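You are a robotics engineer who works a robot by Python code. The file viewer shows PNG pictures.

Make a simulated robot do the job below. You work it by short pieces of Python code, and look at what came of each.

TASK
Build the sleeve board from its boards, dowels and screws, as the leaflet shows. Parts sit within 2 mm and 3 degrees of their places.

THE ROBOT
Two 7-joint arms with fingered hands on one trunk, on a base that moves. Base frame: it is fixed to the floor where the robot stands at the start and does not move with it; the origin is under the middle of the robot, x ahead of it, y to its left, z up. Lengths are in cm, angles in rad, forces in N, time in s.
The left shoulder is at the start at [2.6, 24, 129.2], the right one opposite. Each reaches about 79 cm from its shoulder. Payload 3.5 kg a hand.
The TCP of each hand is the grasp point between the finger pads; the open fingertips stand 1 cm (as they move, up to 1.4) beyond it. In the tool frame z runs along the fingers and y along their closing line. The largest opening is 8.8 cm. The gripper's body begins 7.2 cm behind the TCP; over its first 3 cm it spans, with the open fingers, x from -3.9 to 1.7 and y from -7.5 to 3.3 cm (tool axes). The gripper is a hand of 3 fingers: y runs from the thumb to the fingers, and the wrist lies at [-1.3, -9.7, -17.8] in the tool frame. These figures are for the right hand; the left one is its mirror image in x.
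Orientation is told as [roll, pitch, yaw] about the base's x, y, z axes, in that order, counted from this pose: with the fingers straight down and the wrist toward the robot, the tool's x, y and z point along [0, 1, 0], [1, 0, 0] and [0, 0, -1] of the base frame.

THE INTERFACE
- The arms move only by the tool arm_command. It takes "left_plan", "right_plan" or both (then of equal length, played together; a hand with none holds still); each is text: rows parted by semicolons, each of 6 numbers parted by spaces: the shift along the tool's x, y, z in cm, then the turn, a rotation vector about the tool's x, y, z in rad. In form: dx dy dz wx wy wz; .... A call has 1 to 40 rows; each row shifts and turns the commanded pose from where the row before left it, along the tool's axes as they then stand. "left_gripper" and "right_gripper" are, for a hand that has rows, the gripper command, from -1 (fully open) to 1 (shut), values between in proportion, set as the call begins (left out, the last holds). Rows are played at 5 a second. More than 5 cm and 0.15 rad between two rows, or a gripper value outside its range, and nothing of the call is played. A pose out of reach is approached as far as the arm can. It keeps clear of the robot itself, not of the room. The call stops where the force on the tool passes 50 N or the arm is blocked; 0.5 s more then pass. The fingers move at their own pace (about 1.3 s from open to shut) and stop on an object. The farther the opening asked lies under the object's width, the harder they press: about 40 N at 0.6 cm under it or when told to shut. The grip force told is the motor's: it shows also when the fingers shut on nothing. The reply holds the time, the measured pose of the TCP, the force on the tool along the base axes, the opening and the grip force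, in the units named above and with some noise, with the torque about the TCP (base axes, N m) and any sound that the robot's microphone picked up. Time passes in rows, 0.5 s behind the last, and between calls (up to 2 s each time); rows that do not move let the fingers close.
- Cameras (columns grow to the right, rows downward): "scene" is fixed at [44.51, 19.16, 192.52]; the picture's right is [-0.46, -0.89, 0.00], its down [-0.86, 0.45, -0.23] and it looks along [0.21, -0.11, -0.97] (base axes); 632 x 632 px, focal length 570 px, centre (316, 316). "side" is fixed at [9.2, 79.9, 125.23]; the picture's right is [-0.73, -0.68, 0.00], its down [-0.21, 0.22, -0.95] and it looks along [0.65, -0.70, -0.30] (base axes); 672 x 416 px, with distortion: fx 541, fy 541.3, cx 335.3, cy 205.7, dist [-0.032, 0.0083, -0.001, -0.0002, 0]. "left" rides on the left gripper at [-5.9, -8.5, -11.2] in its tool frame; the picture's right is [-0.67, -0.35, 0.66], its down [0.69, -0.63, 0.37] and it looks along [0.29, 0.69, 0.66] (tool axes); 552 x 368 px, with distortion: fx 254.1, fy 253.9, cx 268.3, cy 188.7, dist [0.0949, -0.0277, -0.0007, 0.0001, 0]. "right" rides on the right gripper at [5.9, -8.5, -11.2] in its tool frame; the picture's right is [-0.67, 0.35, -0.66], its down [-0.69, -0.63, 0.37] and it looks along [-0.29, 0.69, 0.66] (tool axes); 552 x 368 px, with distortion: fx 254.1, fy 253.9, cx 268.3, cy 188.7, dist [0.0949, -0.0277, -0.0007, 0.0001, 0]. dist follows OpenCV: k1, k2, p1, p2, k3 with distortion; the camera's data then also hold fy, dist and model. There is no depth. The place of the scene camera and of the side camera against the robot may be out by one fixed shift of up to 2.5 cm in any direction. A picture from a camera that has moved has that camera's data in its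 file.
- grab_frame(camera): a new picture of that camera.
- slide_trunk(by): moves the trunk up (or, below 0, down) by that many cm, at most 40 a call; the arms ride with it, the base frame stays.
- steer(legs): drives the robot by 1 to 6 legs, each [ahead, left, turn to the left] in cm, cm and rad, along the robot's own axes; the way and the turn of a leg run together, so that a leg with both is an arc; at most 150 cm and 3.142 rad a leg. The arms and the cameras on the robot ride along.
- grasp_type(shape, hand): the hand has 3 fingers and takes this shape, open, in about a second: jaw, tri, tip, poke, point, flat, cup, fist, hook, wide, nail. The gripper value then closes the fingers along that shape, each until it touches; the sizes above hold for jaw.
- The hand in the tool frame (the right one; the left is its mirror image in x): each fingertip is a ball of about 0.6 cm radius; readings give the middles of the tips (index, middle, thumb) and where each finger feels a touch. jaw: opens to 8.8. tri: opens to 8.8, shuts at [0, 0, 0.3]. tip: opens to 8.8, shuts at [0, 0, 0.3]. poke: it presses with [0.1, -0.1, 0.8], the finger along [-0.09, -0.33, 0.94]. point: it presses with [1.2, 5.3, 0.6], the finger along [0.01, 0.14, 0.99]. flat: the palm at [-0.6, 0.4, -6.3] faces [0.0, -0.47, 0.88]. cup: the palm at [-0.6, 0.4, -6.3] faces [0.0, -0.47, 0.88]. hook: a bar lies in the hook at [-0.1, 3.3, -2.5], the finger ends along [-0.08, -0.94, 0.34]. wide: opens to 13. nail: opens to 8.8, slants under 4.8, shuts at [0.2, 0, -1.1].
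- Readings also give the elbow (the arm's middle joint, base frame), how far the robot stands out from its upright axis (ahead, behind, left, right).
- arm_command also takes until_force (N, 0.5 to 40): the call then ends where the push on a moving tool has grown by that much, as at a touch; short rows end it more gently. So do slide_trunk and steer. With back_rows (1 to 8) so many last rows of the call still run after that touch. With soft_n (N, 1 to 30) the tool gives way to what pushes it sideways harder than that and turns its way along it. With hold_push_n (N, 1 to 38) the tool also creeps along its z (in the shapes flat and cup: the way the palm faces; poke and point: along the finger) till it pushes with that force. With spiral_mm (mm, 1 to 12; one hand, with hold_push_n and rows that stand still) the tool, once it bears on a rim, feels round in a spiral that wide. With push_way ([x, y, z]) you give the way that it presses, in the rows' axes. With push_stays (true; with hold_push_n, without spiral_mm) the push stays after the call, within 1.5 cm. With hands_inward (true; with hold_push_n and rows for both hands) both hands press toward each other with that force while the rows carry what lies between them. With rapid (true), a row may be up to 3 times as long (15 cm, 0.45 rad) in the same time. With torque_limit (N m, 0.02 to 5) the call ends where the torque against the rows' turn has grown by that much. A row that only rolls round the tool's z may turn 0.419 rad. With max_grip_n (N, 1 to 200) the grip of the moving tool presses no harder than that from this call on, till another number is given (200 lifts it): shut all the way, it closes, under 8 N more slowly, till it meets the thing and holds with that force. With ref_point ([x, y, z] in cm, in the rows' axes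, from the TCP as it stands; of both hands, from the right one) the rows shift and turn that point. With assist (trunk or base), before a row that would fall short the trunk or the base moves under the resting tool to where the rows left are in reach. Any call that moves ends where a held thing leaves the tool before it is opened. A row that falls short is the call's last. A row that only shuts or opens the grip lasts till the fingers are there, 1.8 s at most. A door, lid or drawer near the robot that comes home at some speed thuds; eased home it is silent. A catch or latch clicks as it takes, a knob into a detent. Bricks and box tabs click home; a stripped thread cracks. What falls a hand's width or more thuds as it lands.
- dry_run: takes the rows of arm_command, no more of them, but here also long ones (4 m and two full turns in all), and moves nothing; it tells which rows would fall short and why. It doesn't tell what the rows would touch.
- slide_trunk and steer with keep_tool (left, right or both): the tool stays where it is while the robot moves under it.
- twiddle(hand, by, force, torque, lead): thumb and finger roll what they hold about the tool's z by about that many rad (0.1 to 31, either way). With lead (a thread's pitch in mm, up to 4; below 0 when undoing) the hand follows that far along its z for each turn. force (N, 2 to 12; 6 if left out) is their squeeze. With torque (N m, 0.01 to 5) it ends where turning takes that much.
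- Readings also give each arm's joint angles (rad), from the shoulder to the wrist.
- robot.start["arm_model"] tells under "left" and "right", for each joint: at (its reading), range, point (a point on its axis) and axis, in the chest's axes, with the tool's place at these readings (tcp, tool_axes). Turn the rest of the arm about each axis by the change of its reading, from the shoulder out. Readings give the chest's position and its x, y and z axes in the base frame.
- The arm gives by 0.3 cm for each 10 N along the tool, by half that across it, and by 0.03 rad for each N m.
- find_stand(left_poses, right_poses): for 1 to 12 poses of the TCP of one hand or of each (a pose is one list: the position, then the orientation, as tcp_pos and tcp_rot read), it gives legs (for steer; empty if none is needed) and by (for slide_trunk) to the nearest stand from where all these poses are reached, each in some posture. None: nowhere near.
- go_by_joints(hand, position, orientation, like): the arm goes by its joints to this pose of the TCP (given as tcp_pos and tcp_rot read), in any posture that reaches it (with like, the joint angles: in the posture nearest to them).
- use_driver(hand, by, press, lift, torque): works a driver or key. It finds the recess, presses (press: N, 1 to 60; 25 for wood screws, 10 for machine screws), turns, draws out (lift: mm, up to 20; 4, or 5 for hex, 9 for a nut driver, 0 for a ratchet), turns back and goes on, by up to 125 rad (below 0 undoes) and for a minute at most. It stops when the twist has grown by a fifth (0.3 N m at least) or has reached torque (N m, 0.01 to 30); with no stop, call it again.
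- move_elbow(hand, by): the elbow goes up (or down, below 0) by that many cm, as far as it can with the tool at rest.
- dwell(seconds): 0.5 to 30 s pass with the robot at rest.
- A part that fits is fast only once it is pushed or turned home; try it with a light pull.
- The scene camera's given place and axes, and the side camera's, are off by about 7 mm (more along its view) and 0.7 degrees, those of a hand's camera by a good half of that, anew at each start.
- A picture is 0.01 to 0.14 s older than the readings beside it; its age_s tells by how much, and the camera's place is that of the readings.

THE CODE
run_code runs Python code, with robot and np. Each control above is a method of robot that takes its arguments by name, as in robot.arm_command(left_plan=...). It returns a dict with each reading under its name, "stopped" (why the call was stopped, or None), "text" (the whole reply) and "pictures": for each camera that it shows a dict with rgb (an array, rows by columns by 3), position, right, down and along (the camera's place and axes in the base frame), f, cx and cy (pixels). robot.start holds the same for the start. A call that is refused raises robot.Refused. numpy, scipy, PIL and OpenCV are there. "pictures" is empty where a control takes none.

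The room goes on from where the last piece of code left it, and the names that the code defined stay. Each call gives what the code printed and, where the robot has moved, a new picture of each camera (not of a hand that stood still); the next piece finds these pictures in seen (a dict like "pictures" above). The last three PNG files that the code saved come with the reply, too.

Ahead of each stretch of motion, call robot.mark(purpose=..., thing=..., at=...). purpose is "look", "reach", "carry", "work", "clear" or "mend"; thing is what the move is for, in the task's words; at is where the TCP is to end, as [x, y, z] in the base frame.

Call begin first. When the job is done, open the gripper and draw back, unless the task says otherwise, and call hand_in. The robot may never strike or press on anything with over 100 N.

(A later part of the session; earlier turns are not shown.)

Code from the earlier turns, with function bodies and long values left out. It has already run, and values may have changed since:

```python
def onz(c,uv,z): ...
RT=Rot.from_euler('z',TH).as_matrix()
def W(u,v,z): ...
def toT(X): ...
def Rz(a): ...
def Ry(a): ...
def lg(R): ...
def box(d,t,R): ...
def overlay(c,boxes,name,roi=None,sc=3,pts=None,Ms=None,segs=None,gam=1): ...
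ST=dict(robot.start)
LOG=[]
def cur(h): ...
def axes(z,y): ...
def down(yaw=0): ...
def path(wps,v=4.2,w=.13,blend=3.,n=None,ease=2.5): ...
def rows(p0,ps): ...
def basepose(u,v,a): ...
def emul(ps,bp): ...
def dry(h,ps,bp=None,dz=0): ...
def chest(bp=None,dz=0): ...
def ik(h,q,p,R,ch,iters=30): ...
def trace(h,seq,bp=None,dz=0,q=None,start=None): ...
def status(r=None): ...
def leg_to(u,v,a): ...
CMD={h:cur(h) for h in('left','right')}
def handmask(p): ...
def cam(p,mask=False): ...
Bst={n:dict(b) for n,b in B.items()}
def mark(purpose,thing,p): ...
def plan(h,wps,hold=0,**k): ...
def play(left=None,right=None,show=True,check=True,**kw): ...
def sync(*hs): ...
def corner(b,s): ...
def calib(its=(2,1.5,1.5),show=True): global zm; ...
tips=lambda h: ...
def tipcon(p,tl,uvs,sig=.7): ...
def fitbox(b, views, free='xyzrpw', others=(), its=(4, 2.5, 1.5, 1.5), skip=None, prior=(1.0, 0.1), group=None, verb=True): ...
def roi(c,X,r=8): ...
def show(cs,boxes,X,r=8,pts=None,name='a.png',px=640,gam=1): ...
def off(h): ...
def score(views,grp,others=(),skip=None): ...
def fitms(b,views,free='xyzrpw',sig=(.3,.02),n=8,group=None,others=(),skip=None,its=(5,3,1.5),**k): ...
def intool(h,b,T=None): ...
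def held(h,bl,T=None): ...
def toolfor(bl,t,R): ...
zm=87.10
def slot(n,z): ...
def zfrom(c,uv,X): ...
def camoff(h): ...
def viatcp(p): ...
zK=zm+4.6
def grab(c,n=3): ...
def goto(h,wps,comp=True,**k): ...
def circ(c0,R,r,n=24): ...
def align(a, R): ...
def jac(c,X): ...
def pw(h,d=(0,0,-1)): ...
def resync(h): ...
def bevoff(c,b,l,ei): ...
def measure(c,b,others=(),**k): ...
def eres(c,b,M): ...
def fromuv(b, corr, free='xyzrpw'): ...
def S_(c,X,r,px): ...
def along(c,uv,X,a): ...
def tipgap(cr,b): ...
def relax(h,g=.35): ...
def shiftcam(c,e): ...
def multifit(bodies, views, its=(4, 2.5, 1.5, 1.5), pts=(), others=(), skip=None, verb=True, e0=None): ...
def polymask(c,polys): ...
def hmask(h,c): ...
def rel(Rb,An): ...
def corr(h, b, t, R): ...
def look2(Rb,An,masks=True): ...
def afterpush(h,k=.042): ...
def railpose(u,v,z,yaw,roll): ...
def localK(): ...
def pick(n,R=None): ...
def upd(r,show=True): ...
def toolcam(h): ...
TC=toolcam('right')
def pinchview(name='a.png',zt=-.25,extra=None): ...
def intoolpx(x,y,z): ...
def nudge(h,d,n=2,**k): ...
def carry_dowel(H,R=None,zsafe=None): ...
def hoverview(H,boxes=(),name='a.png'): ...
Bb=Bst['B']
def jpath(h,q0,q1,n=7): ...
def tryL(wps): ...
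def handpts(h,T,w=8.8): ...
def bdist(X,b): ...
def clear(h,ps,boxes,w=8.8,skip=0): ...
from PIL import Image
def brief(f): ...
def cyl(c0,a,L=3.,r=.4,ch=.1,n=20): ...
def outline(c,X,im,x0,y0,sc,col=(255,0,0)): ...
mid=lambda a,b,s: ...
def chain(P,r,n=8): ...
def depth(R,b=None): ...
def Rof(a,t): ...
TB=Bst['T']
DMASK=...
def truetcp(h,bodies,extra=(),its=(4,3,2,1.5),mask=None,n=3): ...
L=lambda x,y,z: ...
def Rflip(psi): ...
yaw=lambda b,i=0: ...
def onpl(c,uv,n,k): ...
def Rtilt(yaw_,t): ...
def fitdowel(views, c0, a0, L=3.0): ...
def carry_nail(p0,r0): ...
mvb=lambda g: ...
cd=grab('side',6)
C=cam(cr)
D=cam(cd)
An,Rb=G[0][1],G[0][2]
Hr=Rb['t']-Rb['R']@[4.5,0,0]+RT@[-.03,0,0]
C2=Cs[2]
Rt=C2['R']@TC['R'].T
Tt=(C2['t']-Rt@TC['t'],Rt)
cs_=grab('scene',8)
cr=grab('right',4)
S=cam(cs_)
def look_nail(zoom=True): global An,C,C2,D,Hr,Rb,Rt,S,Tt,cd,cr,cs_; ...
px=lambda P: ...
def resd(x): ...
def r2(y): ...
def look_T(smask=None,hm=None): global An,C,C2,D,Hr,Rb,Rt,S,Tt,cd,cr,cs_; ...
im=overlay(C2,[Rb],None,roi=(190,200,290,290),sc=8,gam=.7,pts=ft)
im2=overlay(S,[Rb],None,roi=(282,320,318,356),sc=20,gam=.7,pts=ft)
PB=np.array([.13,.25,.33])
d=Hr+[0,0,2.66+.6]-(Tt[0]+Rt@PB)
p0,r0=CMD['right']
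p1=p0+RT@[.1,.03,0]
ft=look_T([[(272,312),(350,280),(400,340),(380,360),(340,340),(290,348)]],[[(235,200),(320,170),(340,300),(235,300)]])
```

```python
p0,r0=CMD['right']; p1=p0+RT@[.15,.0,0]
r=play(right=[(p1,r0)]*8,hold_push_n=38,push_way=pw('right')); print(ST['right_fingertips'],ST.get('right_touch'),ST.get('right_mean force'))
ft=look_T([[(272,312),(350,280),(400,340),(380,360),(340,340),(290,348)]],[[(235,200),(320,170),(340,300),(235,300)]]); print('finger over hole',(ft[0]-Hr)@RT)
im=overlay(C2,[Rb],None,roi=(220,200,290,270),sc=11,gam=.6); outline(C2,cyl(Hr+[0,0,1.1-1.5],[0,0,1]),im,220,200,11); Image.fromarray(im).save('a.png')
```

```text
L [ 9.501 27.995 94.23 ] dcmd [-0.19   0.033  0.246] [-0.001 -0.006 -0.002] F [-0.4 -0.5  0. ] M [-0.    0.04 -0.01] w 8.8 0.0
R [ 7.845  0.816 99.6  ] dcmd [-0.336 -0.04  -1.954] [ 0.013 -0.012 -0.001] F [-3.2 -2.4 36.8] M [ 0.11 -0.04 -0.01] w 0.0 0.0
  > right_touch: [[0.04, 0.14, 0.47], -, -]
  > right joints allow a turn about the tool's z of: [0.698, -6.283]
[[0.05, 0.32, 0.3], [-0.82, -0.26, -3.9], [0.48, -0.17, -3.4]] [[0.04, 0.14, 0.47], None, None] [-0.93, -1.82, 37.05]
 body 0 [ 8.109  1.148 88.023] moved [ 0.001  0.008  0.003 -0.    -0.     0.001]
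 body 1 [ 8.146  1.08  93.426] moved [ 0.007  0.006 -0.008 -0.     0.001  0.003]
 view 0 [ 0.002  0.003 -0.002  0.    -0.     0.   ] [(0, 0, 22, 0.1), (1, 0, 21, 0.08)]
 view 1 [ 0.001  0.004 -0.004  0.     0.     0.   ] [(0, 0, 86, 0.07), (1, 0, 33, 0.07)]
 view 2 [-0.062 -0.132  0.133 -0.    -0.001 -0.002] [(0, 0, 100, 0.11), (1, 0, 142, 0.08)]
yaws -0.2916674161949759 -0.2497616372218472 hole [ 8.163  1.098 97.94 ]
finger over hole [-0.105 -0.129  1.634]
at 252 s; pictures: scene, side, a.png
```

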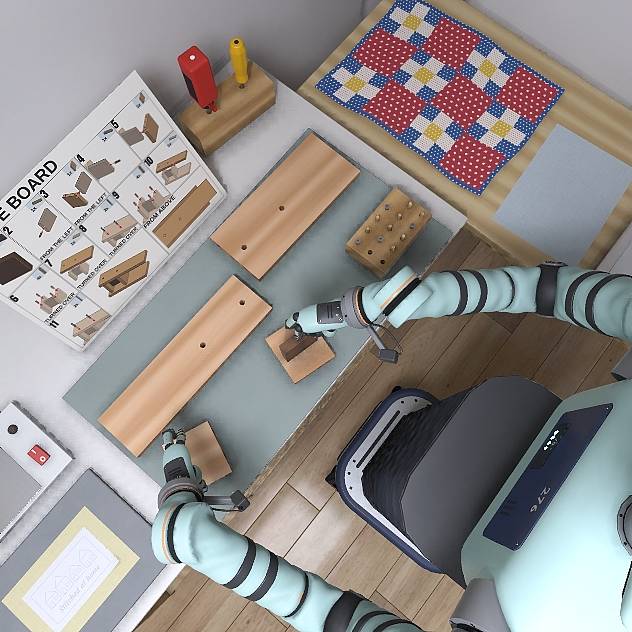

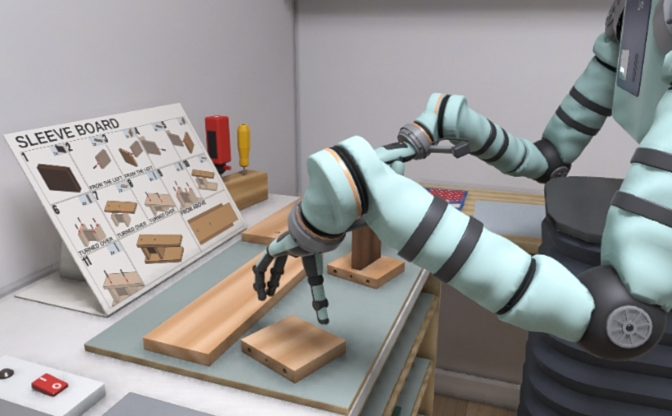

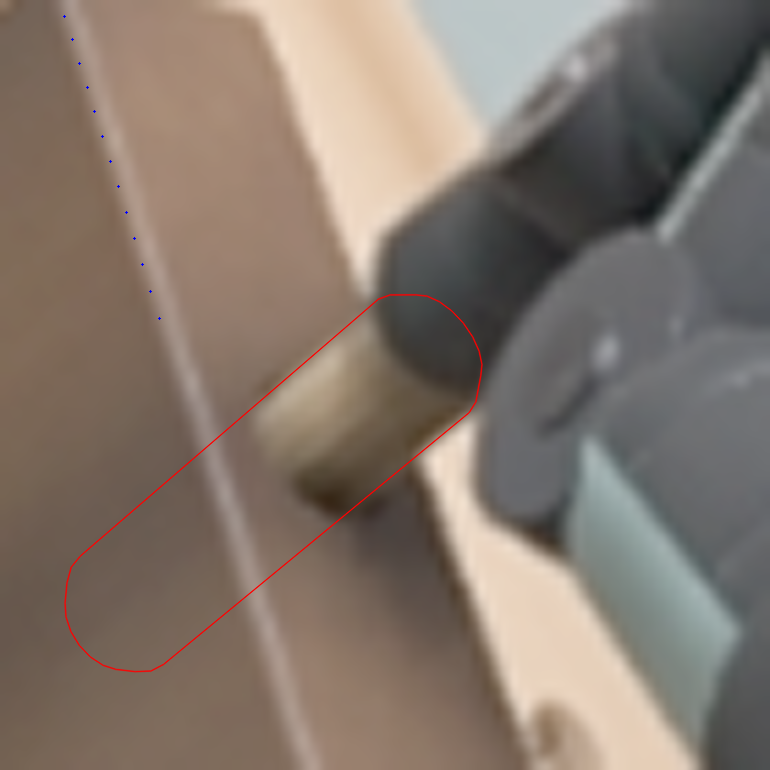

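```python
p0,r0=CMD['right']
r=play(right=[(p0+RT@[.03*k/4,0,-.09*k],r0) for k in(1,2,3,4,4,4,4)]); print(ST['right_fingertips'],ST.get('right_touch'),ST.get('right_mean force'))
ft=look_T([[(272,312),(350,280),(400,340),(380,360),(340,340),(290,348)]],[[(235,200),(320,170),(340,300),(235,300)]]); print('finger over hole',(ft[0]-Hr)@RT)
im=overlay(C2,[Rb],None,roi=(220,200,290,270),sc=11,gam=.6); outline(C2,cyl(Hr+[0,0,1.1-1.5],[0,0,1]),im,220,200,11); Image.fromarray(im).save('a.png')
```

```text
L [ 9.465 27.988 94.25 ] dcmd [-0.225  0.027  0.266] [-0.001 -0.006 -0.002] F [ 0.1 -0.1  0. ] M [-0.04 -0.03 -0.02] w 8.8 0.1
R [ 7.849  0.749 99.49 ] dcmd [-0.362 -0.107 -1.704] [ 0.014 -0.014 -0.002] F [-2.2 -2.2 41.1] M [ 0.16 -0.08 -0.01] w 0.0 0.0
  > right_touch: [[0.04, 0.3, 0.52], -, -]
  > right joints allow a turn about the tool's z of: [0.698, -6.283]
[[0.05, 0.32, 0.3], [-0.82, -0.26, -3.9], [0.48, -0.17, -3.4]] [[0.04, 0.3, 0.52], None, None] [-1.69, -3.17, 41.23]
 body 0 [ 8.11   1.146 88.024] moved [ 0.001 -0.003  0.001 -0.    -0.    -0.001]
 body 1 [ 8.155  1.074 93.422] moved [ 0.009 -0.006 -0.004  0.     0.001  0.001]
 view 0 [ 0.003  0.002 -0.002  0.    -0.     0.   ] [(0, 0, 22, 0.08), (1, 0, 20, 0.05)]
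 view 1 [-0.002  0.003 -0.003  0.     0.    -0.   ] [(0, 0, 87, 0.06), (1, 0, 33, 0.09)]
 view 2 [-0.043 -0.051  0.079  0.    -0.001 -0.001] [(0, 0, 101, 0.09), (1, 0, 140, 0.08)]
yaws -0.2922591898038961 -0.2485281249033653 hole [ 8.176  1.09  97.94 ]
finger over hole [-0.091 -0.093  1.485]
at 254 s; pictures: scene, side, a.png
```

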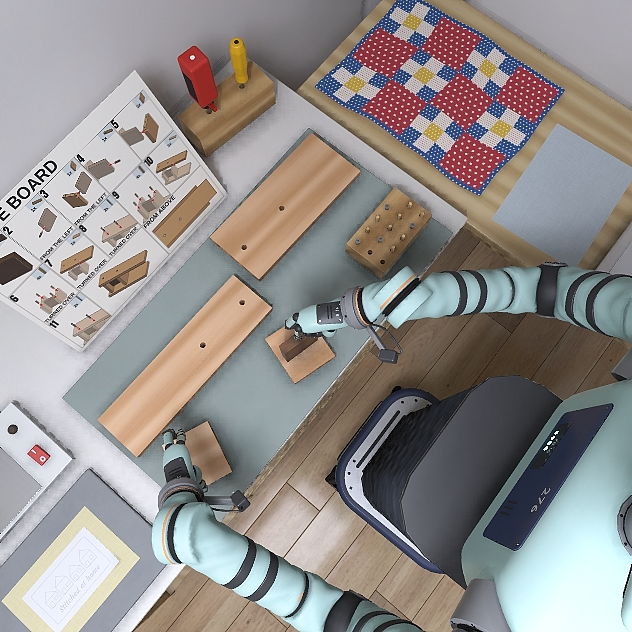

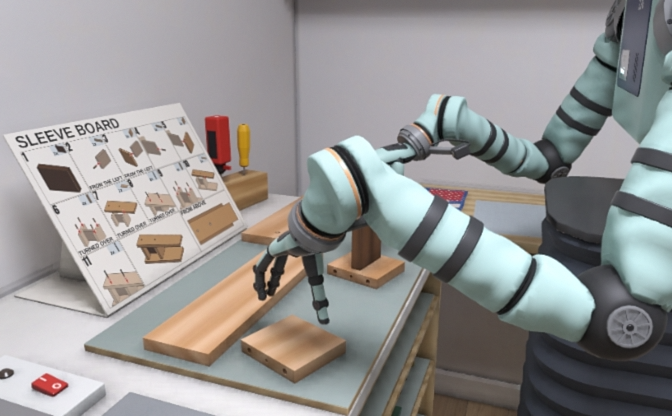

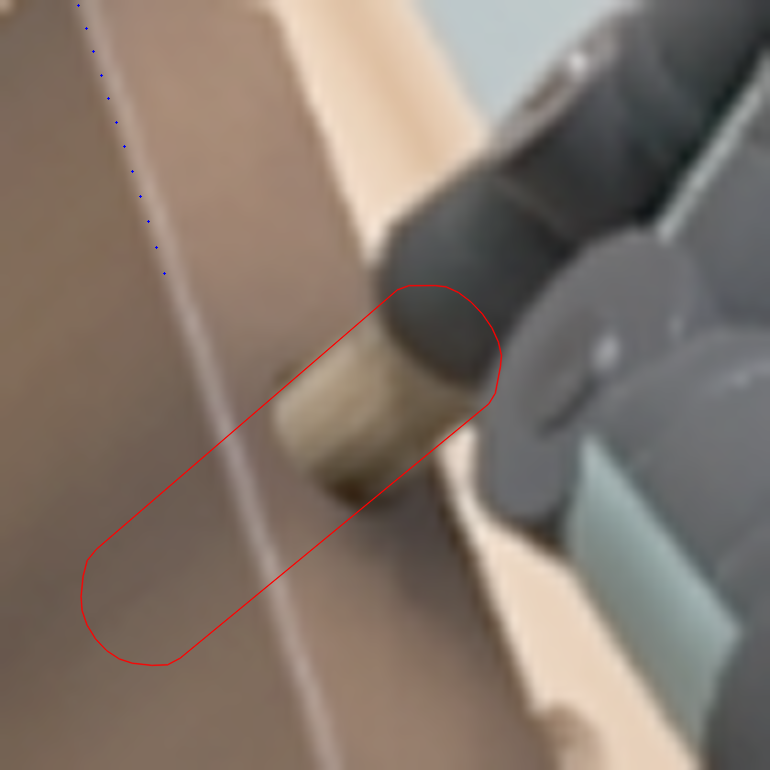

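```python
p0,r0=CMD['right']
r=play(right=[(p0+RT@[-.03*k/3,-.03*k/3,-.11*k],r0) for k in(1,2,3,3,3,3)]); print(ST['right_fingertips'],ST.get('right_touch'),ST.get('right_mean force'))
ft=look_T([[(272,312),(350,280),(400,340),(380,360),(340,340),(290,348)]],[[(235,200),(320,170),(340,300),(235,300)]]); print('finger over hole',(ft[0]-Hr)@RT)
im=overlay(C2,[Rb],None,roi=(220,200,290,270),sc=11,gam=.6); outline(C2,cyl(Hr+[0,0,1.1-1.5],[0,0,1]),im,220,200,11); Image.fromarray(im).save('a.png')
```

```text
L [ 9.451 28.005 94.26 ] dcmd [-0.239  0.044  0.276] [-0.001 -0.006 -0.002] F [ 0.4 -0.6 -0.2] M [ 0.02  0.07 -0.05] w 8.8 0.1
R [ 7.762  0.775 99.24 ] dcmd [-0.419 -0.051 -1.624] [ 0.019 -0.018  0.   ] F [-1.5 -1.8 47.4] M [ 0.19 -0.11 -0.01] w 0.0 0.1
  > right_touch: [[0.12, 0.27, 0.57], -, -]
  > right joints allow a turn about the tool's z of: [0.698, -6.109]
[[0.05, 0.35, 0.38], [-0.82, -0.26, -3.9], [0.48, -0.17, -3.4]] [[0.12, 0.27, 0.57], None, None] [-0.58, -2.51, 47.64]
 body 0 [ 8.116  1.153 88.024] moved [ 0.006  0.007  0.    -0.    -0.     0.001]
 body 1 [ 8.165  1.078 93.416] moved [ 0.01   0.004 -0.006  0.     0.    -0.003]
 view 0 [ 0.002  0.002 -0.002  0.    -0.     0.   ] [(0, 0, 21, 0.08), (1, 0, 18, 0.07)]
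 view 1 [-0.003  0.001 -0.004  0.     0.    -0.   ] [(0, 0, 87, 0.06), (1, 0, 32, 0.05)]
 view 2 [-0.026 -0.08   0.224  0.    -0.002 -0.001] [(0, 0, 100, 0.08), (1, 0, 134, 0.07)]
yaws -0.29082199596280156 -0.2519611747034465 hole [ 8.187  1.092 97.94 ]
finger over hole [-0.125 -0.056  1.33 ]
at 257 s; pictures: scene, side, a.png
```

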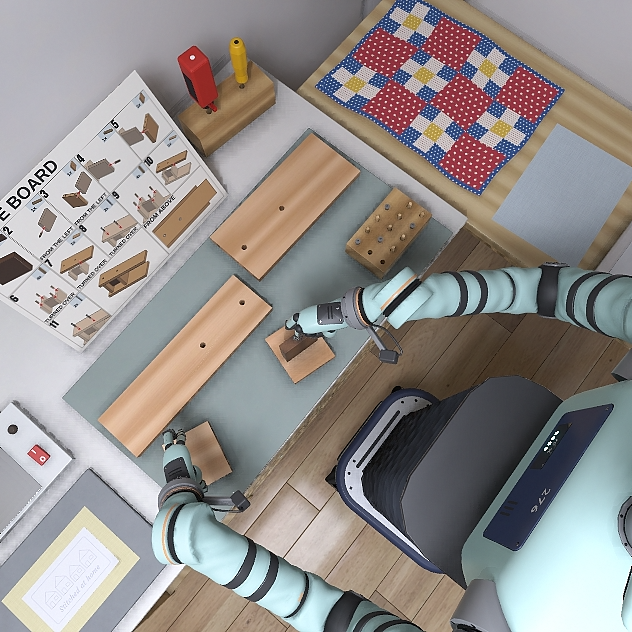

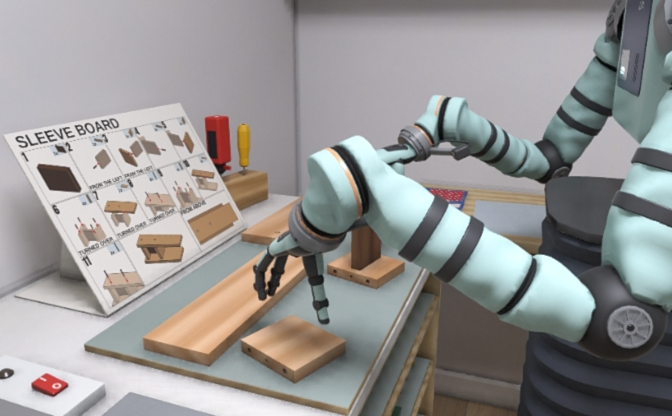

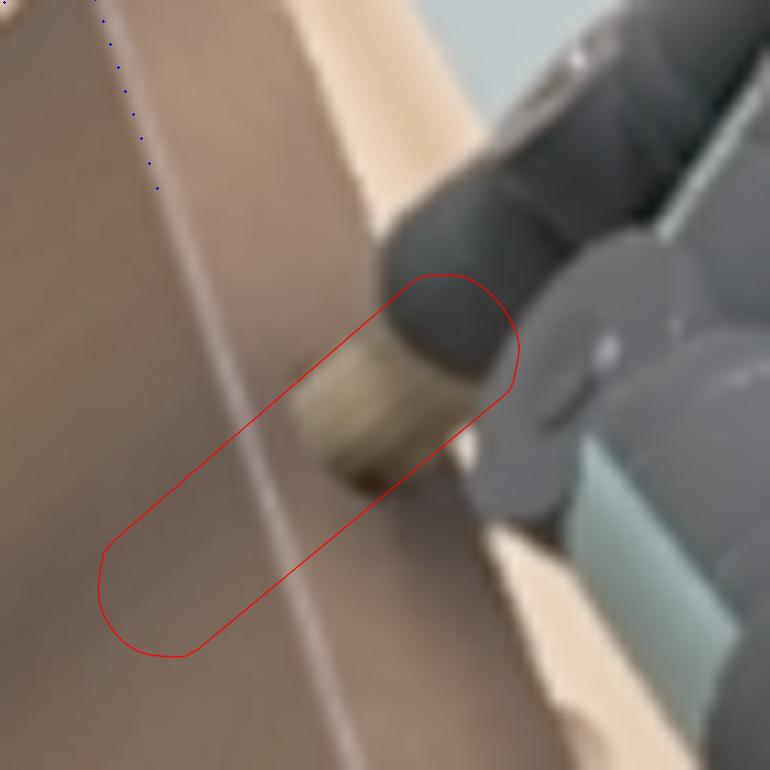

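```python
afterpush('right'); p0,r0=CMD['right']
mark('clear','dowel',p0+[0,-3,7])
r=play(right=plan('right',[(p0+[0,0,4],r0),(p0+RT@[0,-2.5,6.5],r0)],v=2,blend=1,ease=1.5)); relax('right',1)
ft=look_T([[(280,290),(350,260),(410,320),(380,345),(340,325),(290,325)]],[[(235,200),(320,170),(340,300),(235,300)]])
q=[int(t) for t in roi(C2,Hr,2)]; sc=800/(q[2]-q[0]); im=overlay(C2,[Rb],None,roi=q,sc=sc,gam=.6); outline(C2,cyl(Hr+[0,0,1.1-1.5],[0,0,1]),im,q[0],q[1],sc); Image.fromarray(im).save('a.png')
```

```text
L [ 9.819 28.055 94.05 ] dcmd [0.129 0.093 0.066] [ 0.001 -0.001 -0.001] F [ 0.4  0.8 -0.2] M [-0.02 -0.03 -0.01] w 8.8 0.0
R [  8.261  -1.654 103.85 ] dcmd [0.081 0.02  0.111] [-0.004  0.002 -0.002] F [-0.1 -0.1  0.1] M [0.01 0.03 0.03] w 0.0 0.1
  > right joints allow a turn about the tool's z of: [0.873, -4.712]
 body 0 [ 8.122  1.139 88.024] moved [ 0.005 -0.014 -0.001  0.    -0.     0.001]
 body 1 [ 8.149  1.105 93.419] moved [-0.016  0.027  0.003 -0.    -0.001 -0.002]
 view 0 [-0.004 -0.002  0.    -0.     0.    -0.   ] [(0, 0, 33, 0.06), (1, 0, 64, 0.05)]
 view 1 [-0.003  0.001 -0.003  0.     0.    -0.   ] [(0, 0, 86, 0.06), (1, 0, 32, 0.11)]
 view 2 [ 0.125 -0.017 -0.005  0.001  0.002  0.001] [(0, 0, 120, 0.11), (1, 0, 233, 0.11)]
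yaws -0.28953854741659735 -0.2542568746534588 hole [ 8.166  1.121 97.94 ]
at 259 s; pictures: scene, right, left, side, a.png
```

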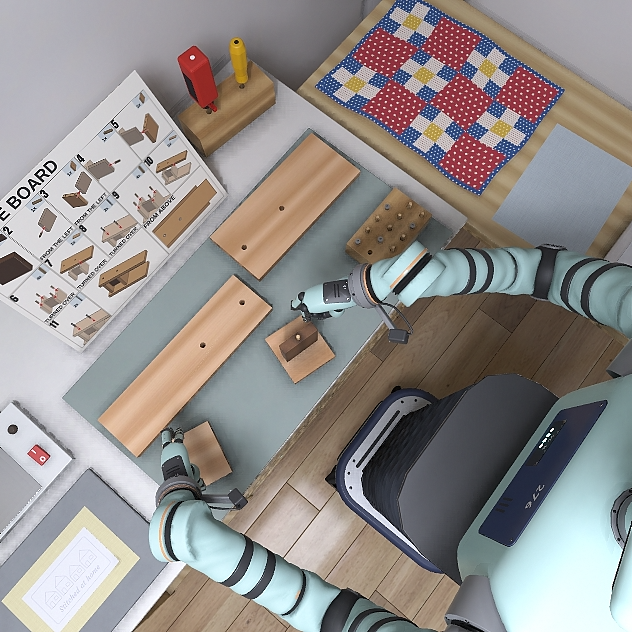

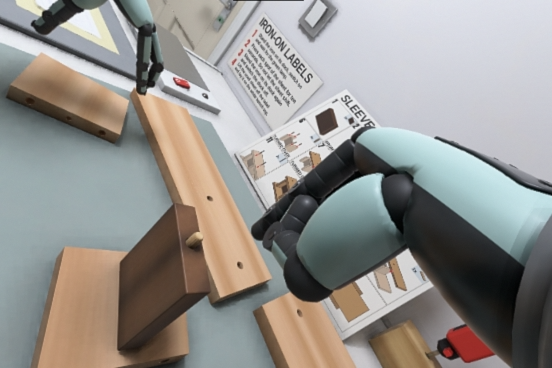

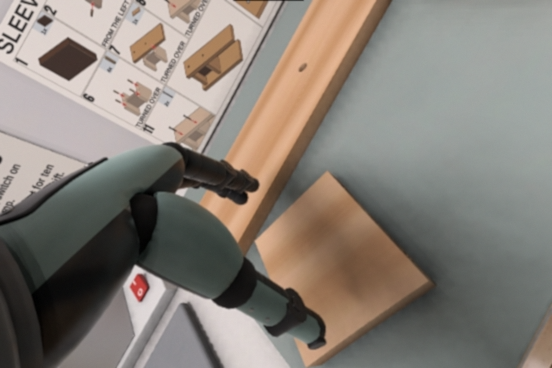

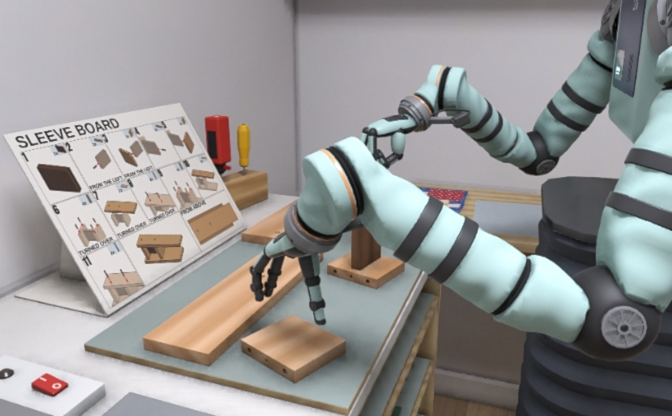

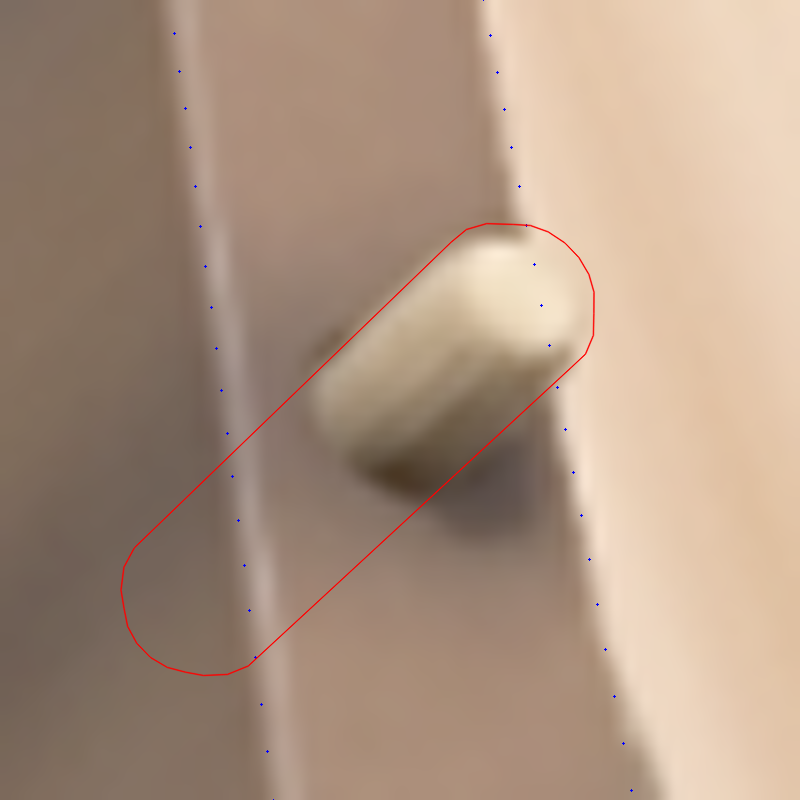

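```python
Cl=cam(grab('left',3)); Cl['sig']=(.15,.005); Cl['mask']=hmask('left',Cl); S=cam(grab('scene',4)); D=cam(grab('side',4))
S['mask']=polymask(S,[[(158,425),(186,425),(205,480),(250,490),(250,520),(150,520)]]); D['mask']=polymask(D,[[(245,250),(330,250),(330,328),(305,328),(245,305)]])
G,Cs=multifit([(Bb,[Bb],(.1,.1,.02,.002,.002,.01)),(TB,[TB],(.02,.02,.01,.001,.001,.001))],[S,D,Cl]); Bb=G[0][1]; yB=yaw(Bb); print(yB)
TILT=.18; RB=down(yB)@Ry(TILT)
pB=Bb['t']+[0,0,.05]-RB@[.1,-.2,.1]
Rdw=down(.785); pK=slot('d2',zK+4.5)
pl=plan('left',[(pB+[0,0,3.0],RB),(pB+[0,0,2.3],RB)],v=1,blend=.5)
pr=plan('right',[(W(7.5,-12,103.5),mid(CMD['right'][1],Rdw,.5)),(pK,Rdw)],v=3.5,blend=4)
print(toT(pB),len(pl),len(pr))
mark('reach','second post',pB)
upd(robot.grasp_type(shape='wide',hand='left'),False); print(ST['left_fingertips'])
r=play(left=plan('left',[(pB+[0,0,2.3],RB)],n=len(pr)),right=pr,left_gripper=-.78); print(ST['left_fingertips'])
Tl,Cl=truetcp('left',[Bb,TB]); print(((Tl[0]+np.array(ST['left_fingertips'])@Tl[1].T)-Bb['t'])@Bb['R'])
```

```text
body 0 [ 9.649 28.05  88.028] moved [-0.005  0.06   0.015 -0.    -0.003  0.004]
 body 1 [22.491 16.449 88.016] moved [-0.015  0.01   0.001 -0.001 -0.002  0.001]
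 view 0 [ 0.001 -0.002 -0.032 -0.     0.     0.   ] [(0, 0, 12, 0.15), (1, 0, 120, 0.04)]
 view 1 [ 0.051 -0.05  -0.031  0.     0.    -0.   ] [(0, 0, 164, 0.07), (1, 0, 191, 0.18)]
 view 2 [ 0.106  0.044 -0.164 -0.001  0.     0.002] [(0, 0, 154, 0.05), (1, 0, 159, 0.13)]
-0.39032903046859335
[ 9.79  27.866 88.159] 7 10
[[-0.59, 6.83, -1.12], [0.89, 7.04, -0.9], [0.23, -6.95, -1.21]]
L [ 9.941 27.829 90.48 ] dcmd [ 0.151 -0.037  0.021] [-0.002 -0.001 -0.003] F [ 0.7 -0.4 -0.3] M [ 0.03 -0.05  0.03] w 11.58 0.1
R [  6.223 -23.574  95.97 ] dcmd [ 0.15  -0.121 -0.243] [-0.001 -0.003  0.003] F [0.7 0.6 0.4] M [ 0.    0.   -0.03] w 0.0 0.0
  > left joints allow a turn about the tool's z of: [4.538, -0.873]
  > right joints allow a turn about the tool's z of: [2.094, -4.363]
[[-0.51, 6.28, -0.7], [0.83, 6.28, -0.48], [0.01, -6.43, -0.7]]
 body 0 [ 9.653 28.05  88.032] moved [ 0.004 -0.     0.004 -0.     0.     0.   ]
 body 1 [22.501 16.44  88.011] moved [-0.005  0.    -0.003 -0.    -0.     0.   ]
 view 0 [ 0.1    0.073 -0.154  0.001  0.002  0.002] [(0, 0, 222, 0.07), (1, 0, 97, 0.14)]
[[ 6.67  -0.602  2.854]
 [ 6.672  0.756  2.875]
 [-6.039 -0.076  2.99 ]]
at 262 s; pictures: scene, right, left, side
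```

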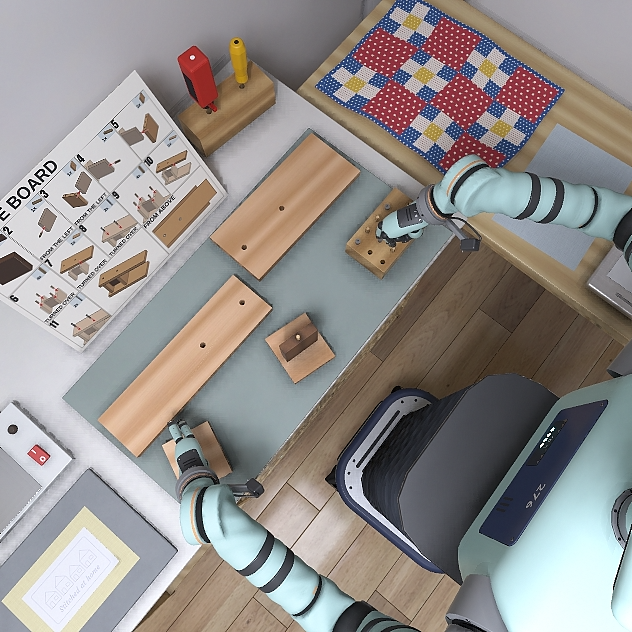

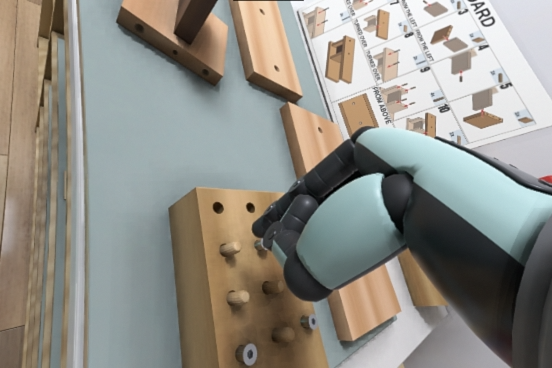

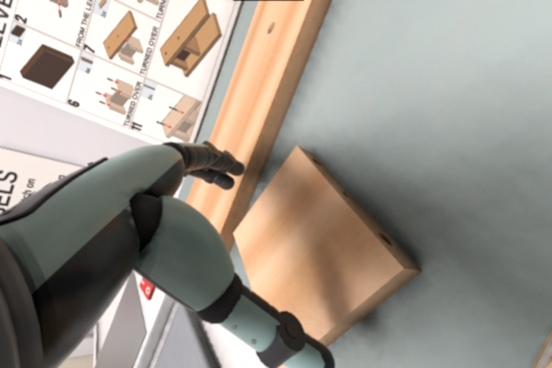

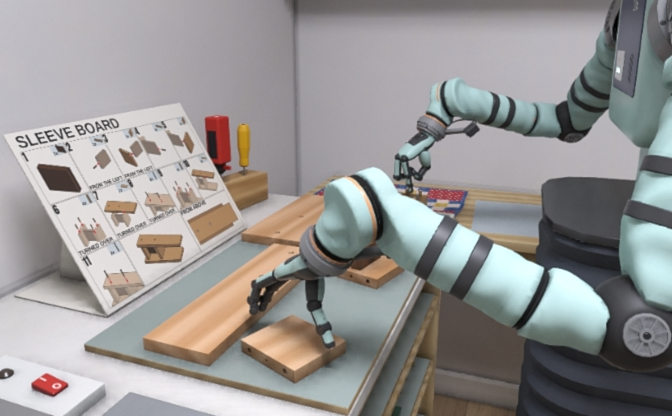

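```python
p0,r0=CMD['left']; d=Bb['R']@[-.17,0,-2.12]
r=play(left=plan('left',[(p0+d*[1,1,.5],r0),(p0+d,r0)],v=.9,blend=.3,ease=1.5),until_force=7,show=False); assert not r['stopped']
r=play(left=[CMD['left']],left_gripper=1,max_grip_n=9,show=False)
r=play(left=[CMD['left']]*2,left_gripper=1,max_grip_n=22); print(ST['left_fingertips'])
Tl,Cl=truetcp('left',[TB],extra=[Bb]); print(((Tl[0]+np.array(ST['left_fingertips'])@Tl[1].T)-Bb['t'])@Bb['R'])
overlay(Cl,[TB,Bb],'a.png',sc=2); None
```

```text
L [ 9.742 27.924 88.53 ] dcmd [ 0.103 -0.006  0.192] [-0.004 -0.007 -0.004] F [-1.2 -0.3  7.2] M [-0.07 -0.04 -0.09] w 9.15 21.8
R [  6.208 -23.557  96.01 ] dcmd [ 0.135 -0.104 -0.203] [-0.001 -0.003  0.003] F [ 0.6 -1.1  0. ] M [-0.04  0.01  0.  ] w 0.0 0.0
  > left_touch: [[-0.5, 4.79, -0.33], [0.91, 4.73, 0.24], [-0.04, -5.22, -0.47]]
  > left joints allow a turn about the tool's z of: [4.538, -0.873]
[[-0.53, 5.24, 0.18], [0.95, 5.21, 0.34], [0.1, -5.51, -0.15]]
 body 0 [22.505 16.439 88.015] moved [-0.001  0.     0.001 -0.    -0.     0.   ]
 view 0 [ 0.303 -0.01  -0.14   0.001  0.     0.   ] [(0, 0, 90, 0.11)]
[[ 5.646 -0.468  0.11 ]
 [ 5.621  1.017  0.215]
 [-5.103  0.129  0.505]]
at 266 s; pictures: scene, left, side, a.png
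```

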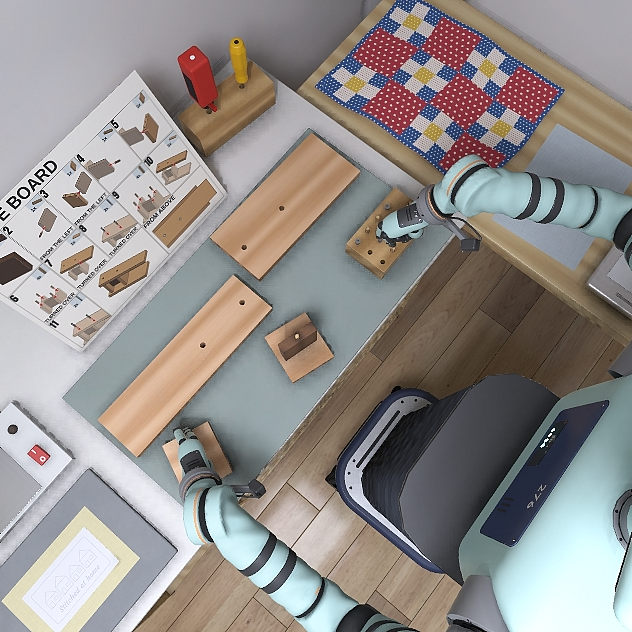

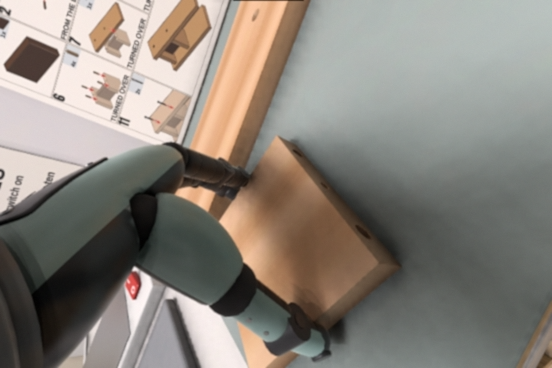

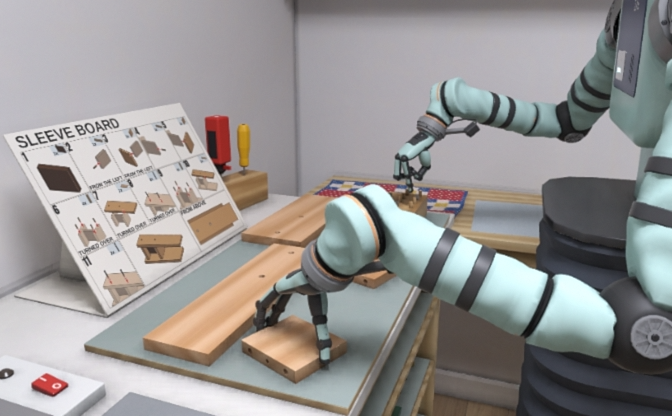

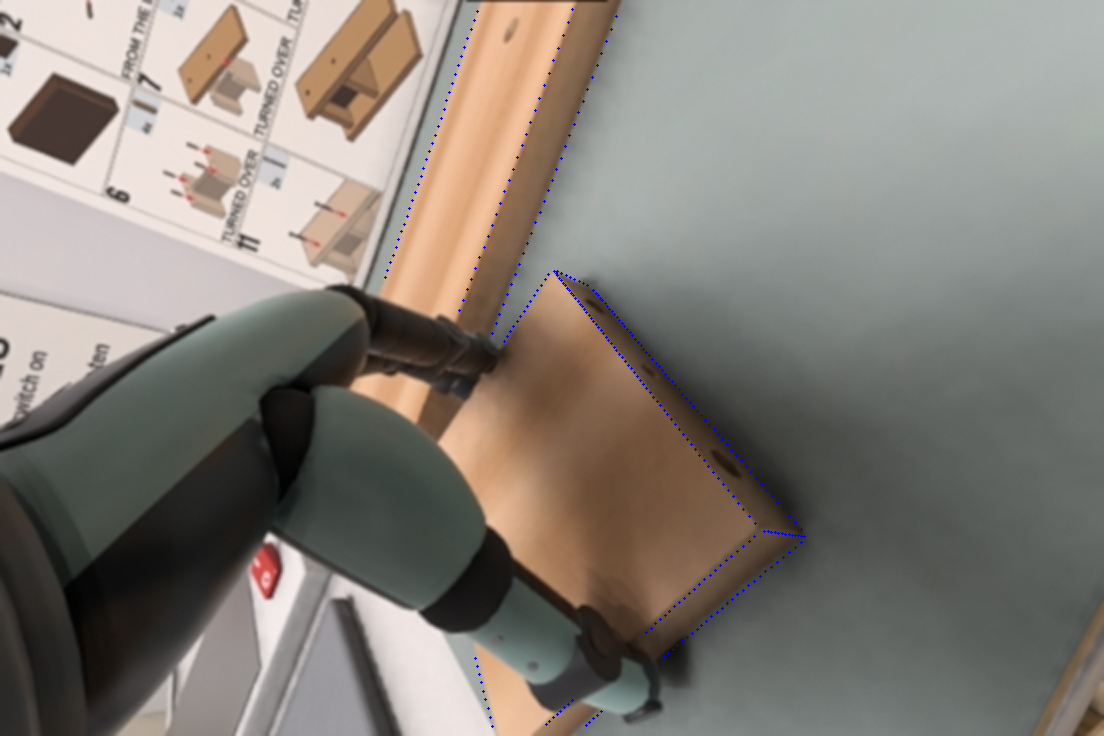

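```python
for l in LOG:
    if l.get('right_shape')=='wide': print(round(l['clock'],1),l['right_fingertips'],l.get('right_touch'),np.round(toT(l['right_tcp_pos']),2),np.round(np.array(l['right_contact_force'])@RT,1),l['right_grip_width'],l['right_gripper_force'])
print(((Tl[0]+np.array(ST['left_touch'])@Tl[1].T)-Bb['t'])@Bb['R'])
```

```text
84.3 [[0.44, 6.87, -1.14], [-1.01, 6.79, -0.94], [-0.07, -6.43, -0.73]] None [  7.02  -7.08 100.56] [-0.3  0.6  0.2] 12.16 0.1
86.3 [[0.49, 7.0, -1.29], [-0.98, 7.1, -1.13], [0.01, -7.14, -1.29]] None [ 9.15  7.08 92.11] [-0.5  0.1  0.7] 12.98 0.1
88.4 [[0.5, 6.23, -0.63], [-0.87, 6.34, -0.49], [-0.03, -6.42, -0.62]] None [ 9.14  6.84 89.26] [-0.5  0.3 -0.3] 11.43 0.0
90.3 [[0.44, 4.93, 0.22], [-0.89, 5.11, 0.19], [0.04, -5.13, 0.05]] [[0.44, 4.6, 0.42], None, [-0.03, -5.06, 0.5]] [ 9.27  6.84 89.55] [ 2.9 -0.9  5.6] 9.15 4.7
92.1 [[0.47, 6.22, -0.61], [-0.9, 6.3, -0.45], [0.02, -6.43, -0.74]] None [ 9.25  6.85 89.54] [ 0.1 -1.   0.2] 11.49 0.1
93.3 [[0.47, 6.22, -0.61], [-0.9, 6.3, -0.45], [0.02, -6.43, -0.74]] None [ 9.14  6.98 88.06] [ 1.  -0.5 -0.3] 11.48 0.1
95.2 [[0.44, 5.21, 0.08], [-0.9, 5.07, 0.37], [0.05, -5.8, -0.26]] [[0.57, 4.73, -0.88], [-0.85, 4.75, 0.34], [-0.01, -5.37, -0.86]] [ 9.08  6.94 88.15] [-1.4 -0.   3.1] 9.69 9.8
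96.4 [[0.44, 5.21, 0.08], [-0.9, 5.07, 0.37], [0.12, -5.69, -0.18]] [[0.64, 4.75, -0.61], [-0.91, 4.66, 0.25], [0.16, -5.38, -0.55]] [ 9.19  6.89 90.06] [-0.4 -0.1 -0.8] 9.48 15.9
99.3 [[0.43, 5.01, 0.09], [-0.93, 5.01, 0.38], [0.14, -5.94, -0.2]] [[0.57, 4.63, -0.54], [-0.9, 4.54, 0.38], [0.05, -5.41, -0.58]] [  7.05  -7.77 100.57] [ 0.3 -0.6 -1. ] 9.35 15.7
100.4 [[0.43, 5.01, 0.09], [-0.93, 5.01, 0.38], [-0.01, -5.85, -0.17]] [[0.65, 4.56, -0.48], [-0.95, 4.55, 0.38], [0.04, -5.4, -0.6]] [ 7.26 -7.74 98.95] [ 0.4 -0.3 -0.9] 9.35 15.9
102.5 [[0.5, 4.98, 0.14], [-0.92, 4.87, 0.36], [0.07, -5.91, -0.16]] [[0.6, 4.5, -0.46], [-0.9, 4.51, 0.43], [0.14, -5.37, -0.56]] [ 7.16 -7.6  97.88] [0.9 0.8 0.2] 9.31 16.3
104.7 [[0.46, 4.99, 0.09], [-0.83, 5.01, 0.25], [0.17, -5.8, -0.25]] [[0.49, 4.79, -0.67], [-0.87, 4.66, 0.3], [0.14, -5.27, -0.74]] [ 7.09 -7.65 97.08] [-3.3 -1.8 22.5] 9.33 22.1
106.2 [[0.47, 5.1, 0.08], [-0.94, 5.1, 0.33], [0.23, -5.59, -0.14]] [[0.48, 4.81, -0.5], [-0.89, 4.81, 0.31], [0.26, -5.15, -0.41]] [ 6.96 -7.7  97.46] [-2.9 -1.6 -2.3] 9.21 21.6
106.9 [[0.52, 5.38, 0.02], [-0.92, 5.31, 0.19], [0.24, -6.05, -0.28]] [[0.48, 4.66, -0.45], None, [0.22, -5.36, -0.41]] [ 7.13 -7.68 97.47] [ 0.2 -0.4  0.9] 9.08 0.0
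109.0 [[0.52, 6.42, -0.64], [-0.96, 6.44, -0.62], [0.06, -6.37, -0.7]] None [  8.93 -22.54 101.31] [ 0.9 -0.1  0.5] 11.68 0.0
[[ 5.194 -0.528  0.615]
 [ 5.14   0.961  0.305]
 [-4.815 -0.067  0.796]]
at 266 s; pictures: none, as the robot has not moved
```

```python
p0,r0=CMD['left']
r=play(left=[(p0+[0,0,-.1],r0),(p0+[0,0,-.2],r0),(p0+[0,0,-.2],r0)],max_grip_n=4); print(ST['left_fingertips'])
Tl,Cl=truetcp('left',[TB],extra=[Bb]); print(((Tl[0]+np.array(ST['left_fingertips'])@Tl[1].T)-Bb['t'])@Bb['R'])
p0,r0=CMD['left']
r=play(left=[(p0,r0)]*2+plan('left',[(p0+[0,0,2.5],r0)],v=.8,ease=1.5),max_grip_n=20); print(ST['left_fingertips'])
def fit_held(h,b0,statics,sig=(.3,.3,.3,.04,.04,.02),extra=(),masks={},its=(8,5,3,2,1.5),cams=('scene','side'),group=None):
    views=[cam(grab(h,3))]; views[0]['sig']=(.15,.005); views[0]['mask']=hmask(h,views[0])|polymask(views[0],masks.get(h,[]))
    for c in cams:
        v_=cam(grab(c,4)); v_['mask']=polymask(v_,masks.get(c,[]))
        if c in('left','right'): v_['sig']=(.15,.005); v_['mask']=v_['mask']|hmask(c,v_)
        views.append(v_)
    G,Cs=multifit([(b0,group or [b0],sig)]+[(b,[b],s) for b,s in statics],views,its=its,others=extra)
    T=cur(h); M=Cs[0]['R']@views[0]['R'].T
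    return G,Cs,(Cs[0]['t']+M@(T[0]-views[0]['t']),M@T[1])
FIX=(.01,.01,.01,.0003,.0003,.0003)
G,Cs,Tl=fit_held('left',box(Bb['d'],Bb['t']+[0,0,2.2],Bb['R']),[(TB,FIX)],cams=())
Bl=intool('left',G[0][1],Tl); print(Bl['t'],lg(G[0][1]['R']@Bb['R'].T)@RT); overlay(Cs[0],[TB,G[0][1]],'a.png',sc=2); None
```

```text
L [ 9.874 27.901 88.55 ] dcmd [ 0.234 -0.03   0.412] [-0.005 -0.004 -0.003] F [-0.7  0.7  6.3] M [-0.09 -0.08 -0.05] w 9.36 4.8
R [  6.199 -23.553  96.02 ] dcmd [ 0.126 -0.1   -0.193] [-0.001 -0.003  0.003] F [-0.9 -0.5 -0.2] M [ 0.01 -0.   -0.02] w 0.0 0.0
  > left_touch: [[-0.49, 4.77, -0.58], [0.94, 4.79, 0.25], [-0.01, -5.2, -0.5]]
  > left joints allow a turn about the tool's z of: [4.538, -0.873]
[[-0.48, 5.38, -0.07], [0.95, 5.21, 0.34], [0.04, -5.65, -0.16]]
 body 0 [22.505 16.439 88.016] moved [-0.001  0.     0.001 -0.     0.     0.   ]
 view 0 [ 0.154 -0.006 -0.258  0.003 -0.    -0.   ] [(0, 0, 90, 0.12)]
[[ 5.785 -0.478  0.272]
 [ 5.619  1.003  0.122]
 [-5.244  0.052  0.429]]
STOPPED: stopped in row 7 (left hand): the held thing left the tool; the commanded pose is now the measured one
L [ 9.715 27.936 90.66 ] dcmd [0.075 0.005 0.022] [-0.004 -0.003 -0.003] F [0.3 0.1 0.4] M [-0.02  0.01 -0.01] w 1.58 0.0
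R [  6.219 -23.583  95.83 ] dcmd [ 0.146 -0.13  -0.383] [-0.001 -0.003  0.003] F [ 0.7 -0.4  0.1] M [ 0.01 -0.01  0.03] w 0.0 0.2
  > left joints allow a turn about the tool's z of: [4.538, -0.873]
  > stopped in row 7 (left hand): the held thing left the tool; the commanded pose is now the measured one
[[-0.44, 1.24, 0.3], [1.01, 1.76, 0.32], [-0.05, -1.24, 0.12]]
 body 0 [ 9.713 28.231 89.955] moved [ 0.064  0.181 -0.273 -0.034  0.052  0.016]
 body 1 [22.506 16.439 88.016] moved [-0.     0.     0.001  0.     0.    -0.   ]
 view 0 [ 0.081 -0.049 -0.198  0.001  0.002  0.   ] [(0, 0, 25, 0.06), (1, 0, 89, 0.07)]
[ 0.188 -0.185  0.533] [-0.034  0.052  0.016]
at 270 s; pictures: scene, left, side, a.png
```

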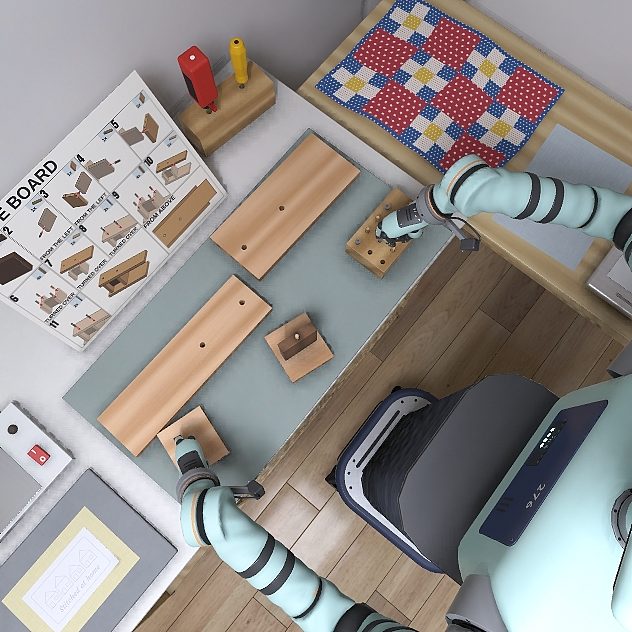

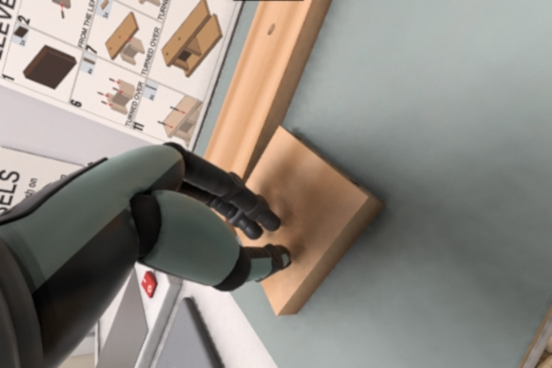

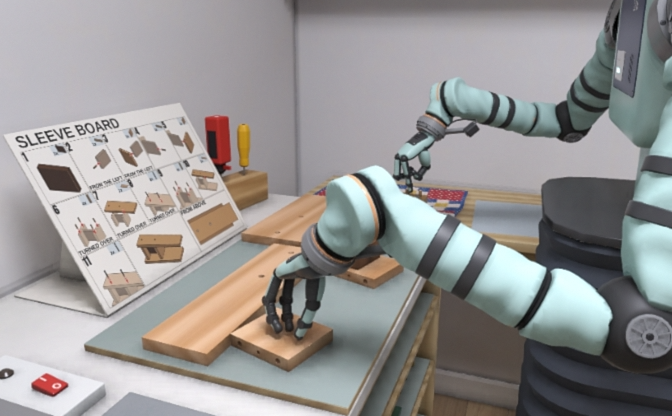

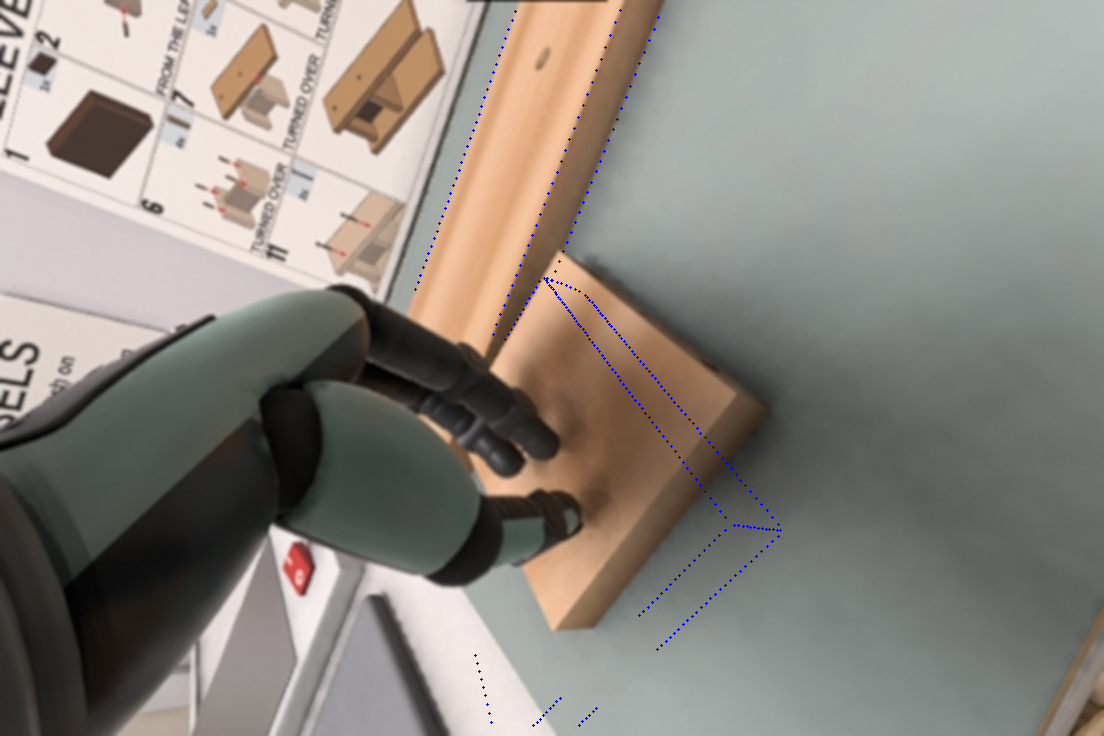

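```python
sync('left')
S=cam(grab('scene',6)); P=onz(S,[(200.5,405),(230,453),(157,437)],zm+1.8); print(toT(P),np.linalg.norm(P[1]-P[0]),np.linalg.norm(P[2]-P[0]))
c1=(P[1]+P[2])/2; c1[2]=zm+.9; e=(P[0]-P[1])@RT; b0=box(Bb['d'],c1,RT@Rz(np.arctan2(e[1],e[0])))
LM={'scene':[[(174,434),(196,434),(215,475),(265,478),(265,500),(180,520)]],'side':[[(265,255),(330,250),(325,335),(295,340),(265,330)]],'left':[[(200,180),(285,200),(295,270),(230,292),(200,260)]]}
G,Cs,Tl=fit_held('left',b0,[(TB,(.15,.15,.01,.001,.001,.01))],sig=(.2,.2,.02,.002,.002,.04),masks=LM,its=(5,3,2,1.5))
Bb,TB=G[0][1],G[1][1]; Bst['T']=TB; Bst['B']=Bb; yB=yaw(Bb); print(yB,yaw(TB))
for s in(-4.5,-2,0,2,4.5): print(s,((Bb['t']+Bb['R']@[5,s,0])-TB['t'])@TB['R'])
show(Cs[1:],[Bb,TB],Bb['t'],10); overlay(Cs[0],[Bb,TB],'b.png',sc=2); None
```

```text
[[15.378 20.612 88.913]
 [ 5.69  23.606 88.913]
 [17.624 29.734 88.913]] 10.140697369419398 9.394708047843269
 body 0 [11.841 26.619 88.023] moved [ 0.184 -0.051  0.009 -0.001 -0.003  0.02 ]
 body 1 [22.526 16.514 88.017] moved [ 0.02   0.075  0.003 -0.    -0.001 -0.004]
 view 0 [ 0.008  0.082 -0.127  0.002  0.002  0.   ] [(0, 0, 193, 0.07), (1, 0, 90, 0.09)]
 view 1 [-0.019  0.021 -0.033  0.     0.     0.   ] [(0, 0, 39, 0.07), (1, 0, 120, 0.07)]
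 view 2 [ 0.01  -0.03  -0.038  0.     0.001 -0.   ] [(0, 0, 142, 0.09), (1, 0, 203, 0.15)]
-0.2802272070216779 -0.03277048579151782
-4.5 [-7.265  4.162  0.033]
-2 [-6.653  6.585  0.032]
0 [-6.163  8.524  0.031]
2 [-5.673 10.464  0.031]
4.5 [-5.061 12.887  0.03 ]
at 270 s; pictures: a.png, b.png
```

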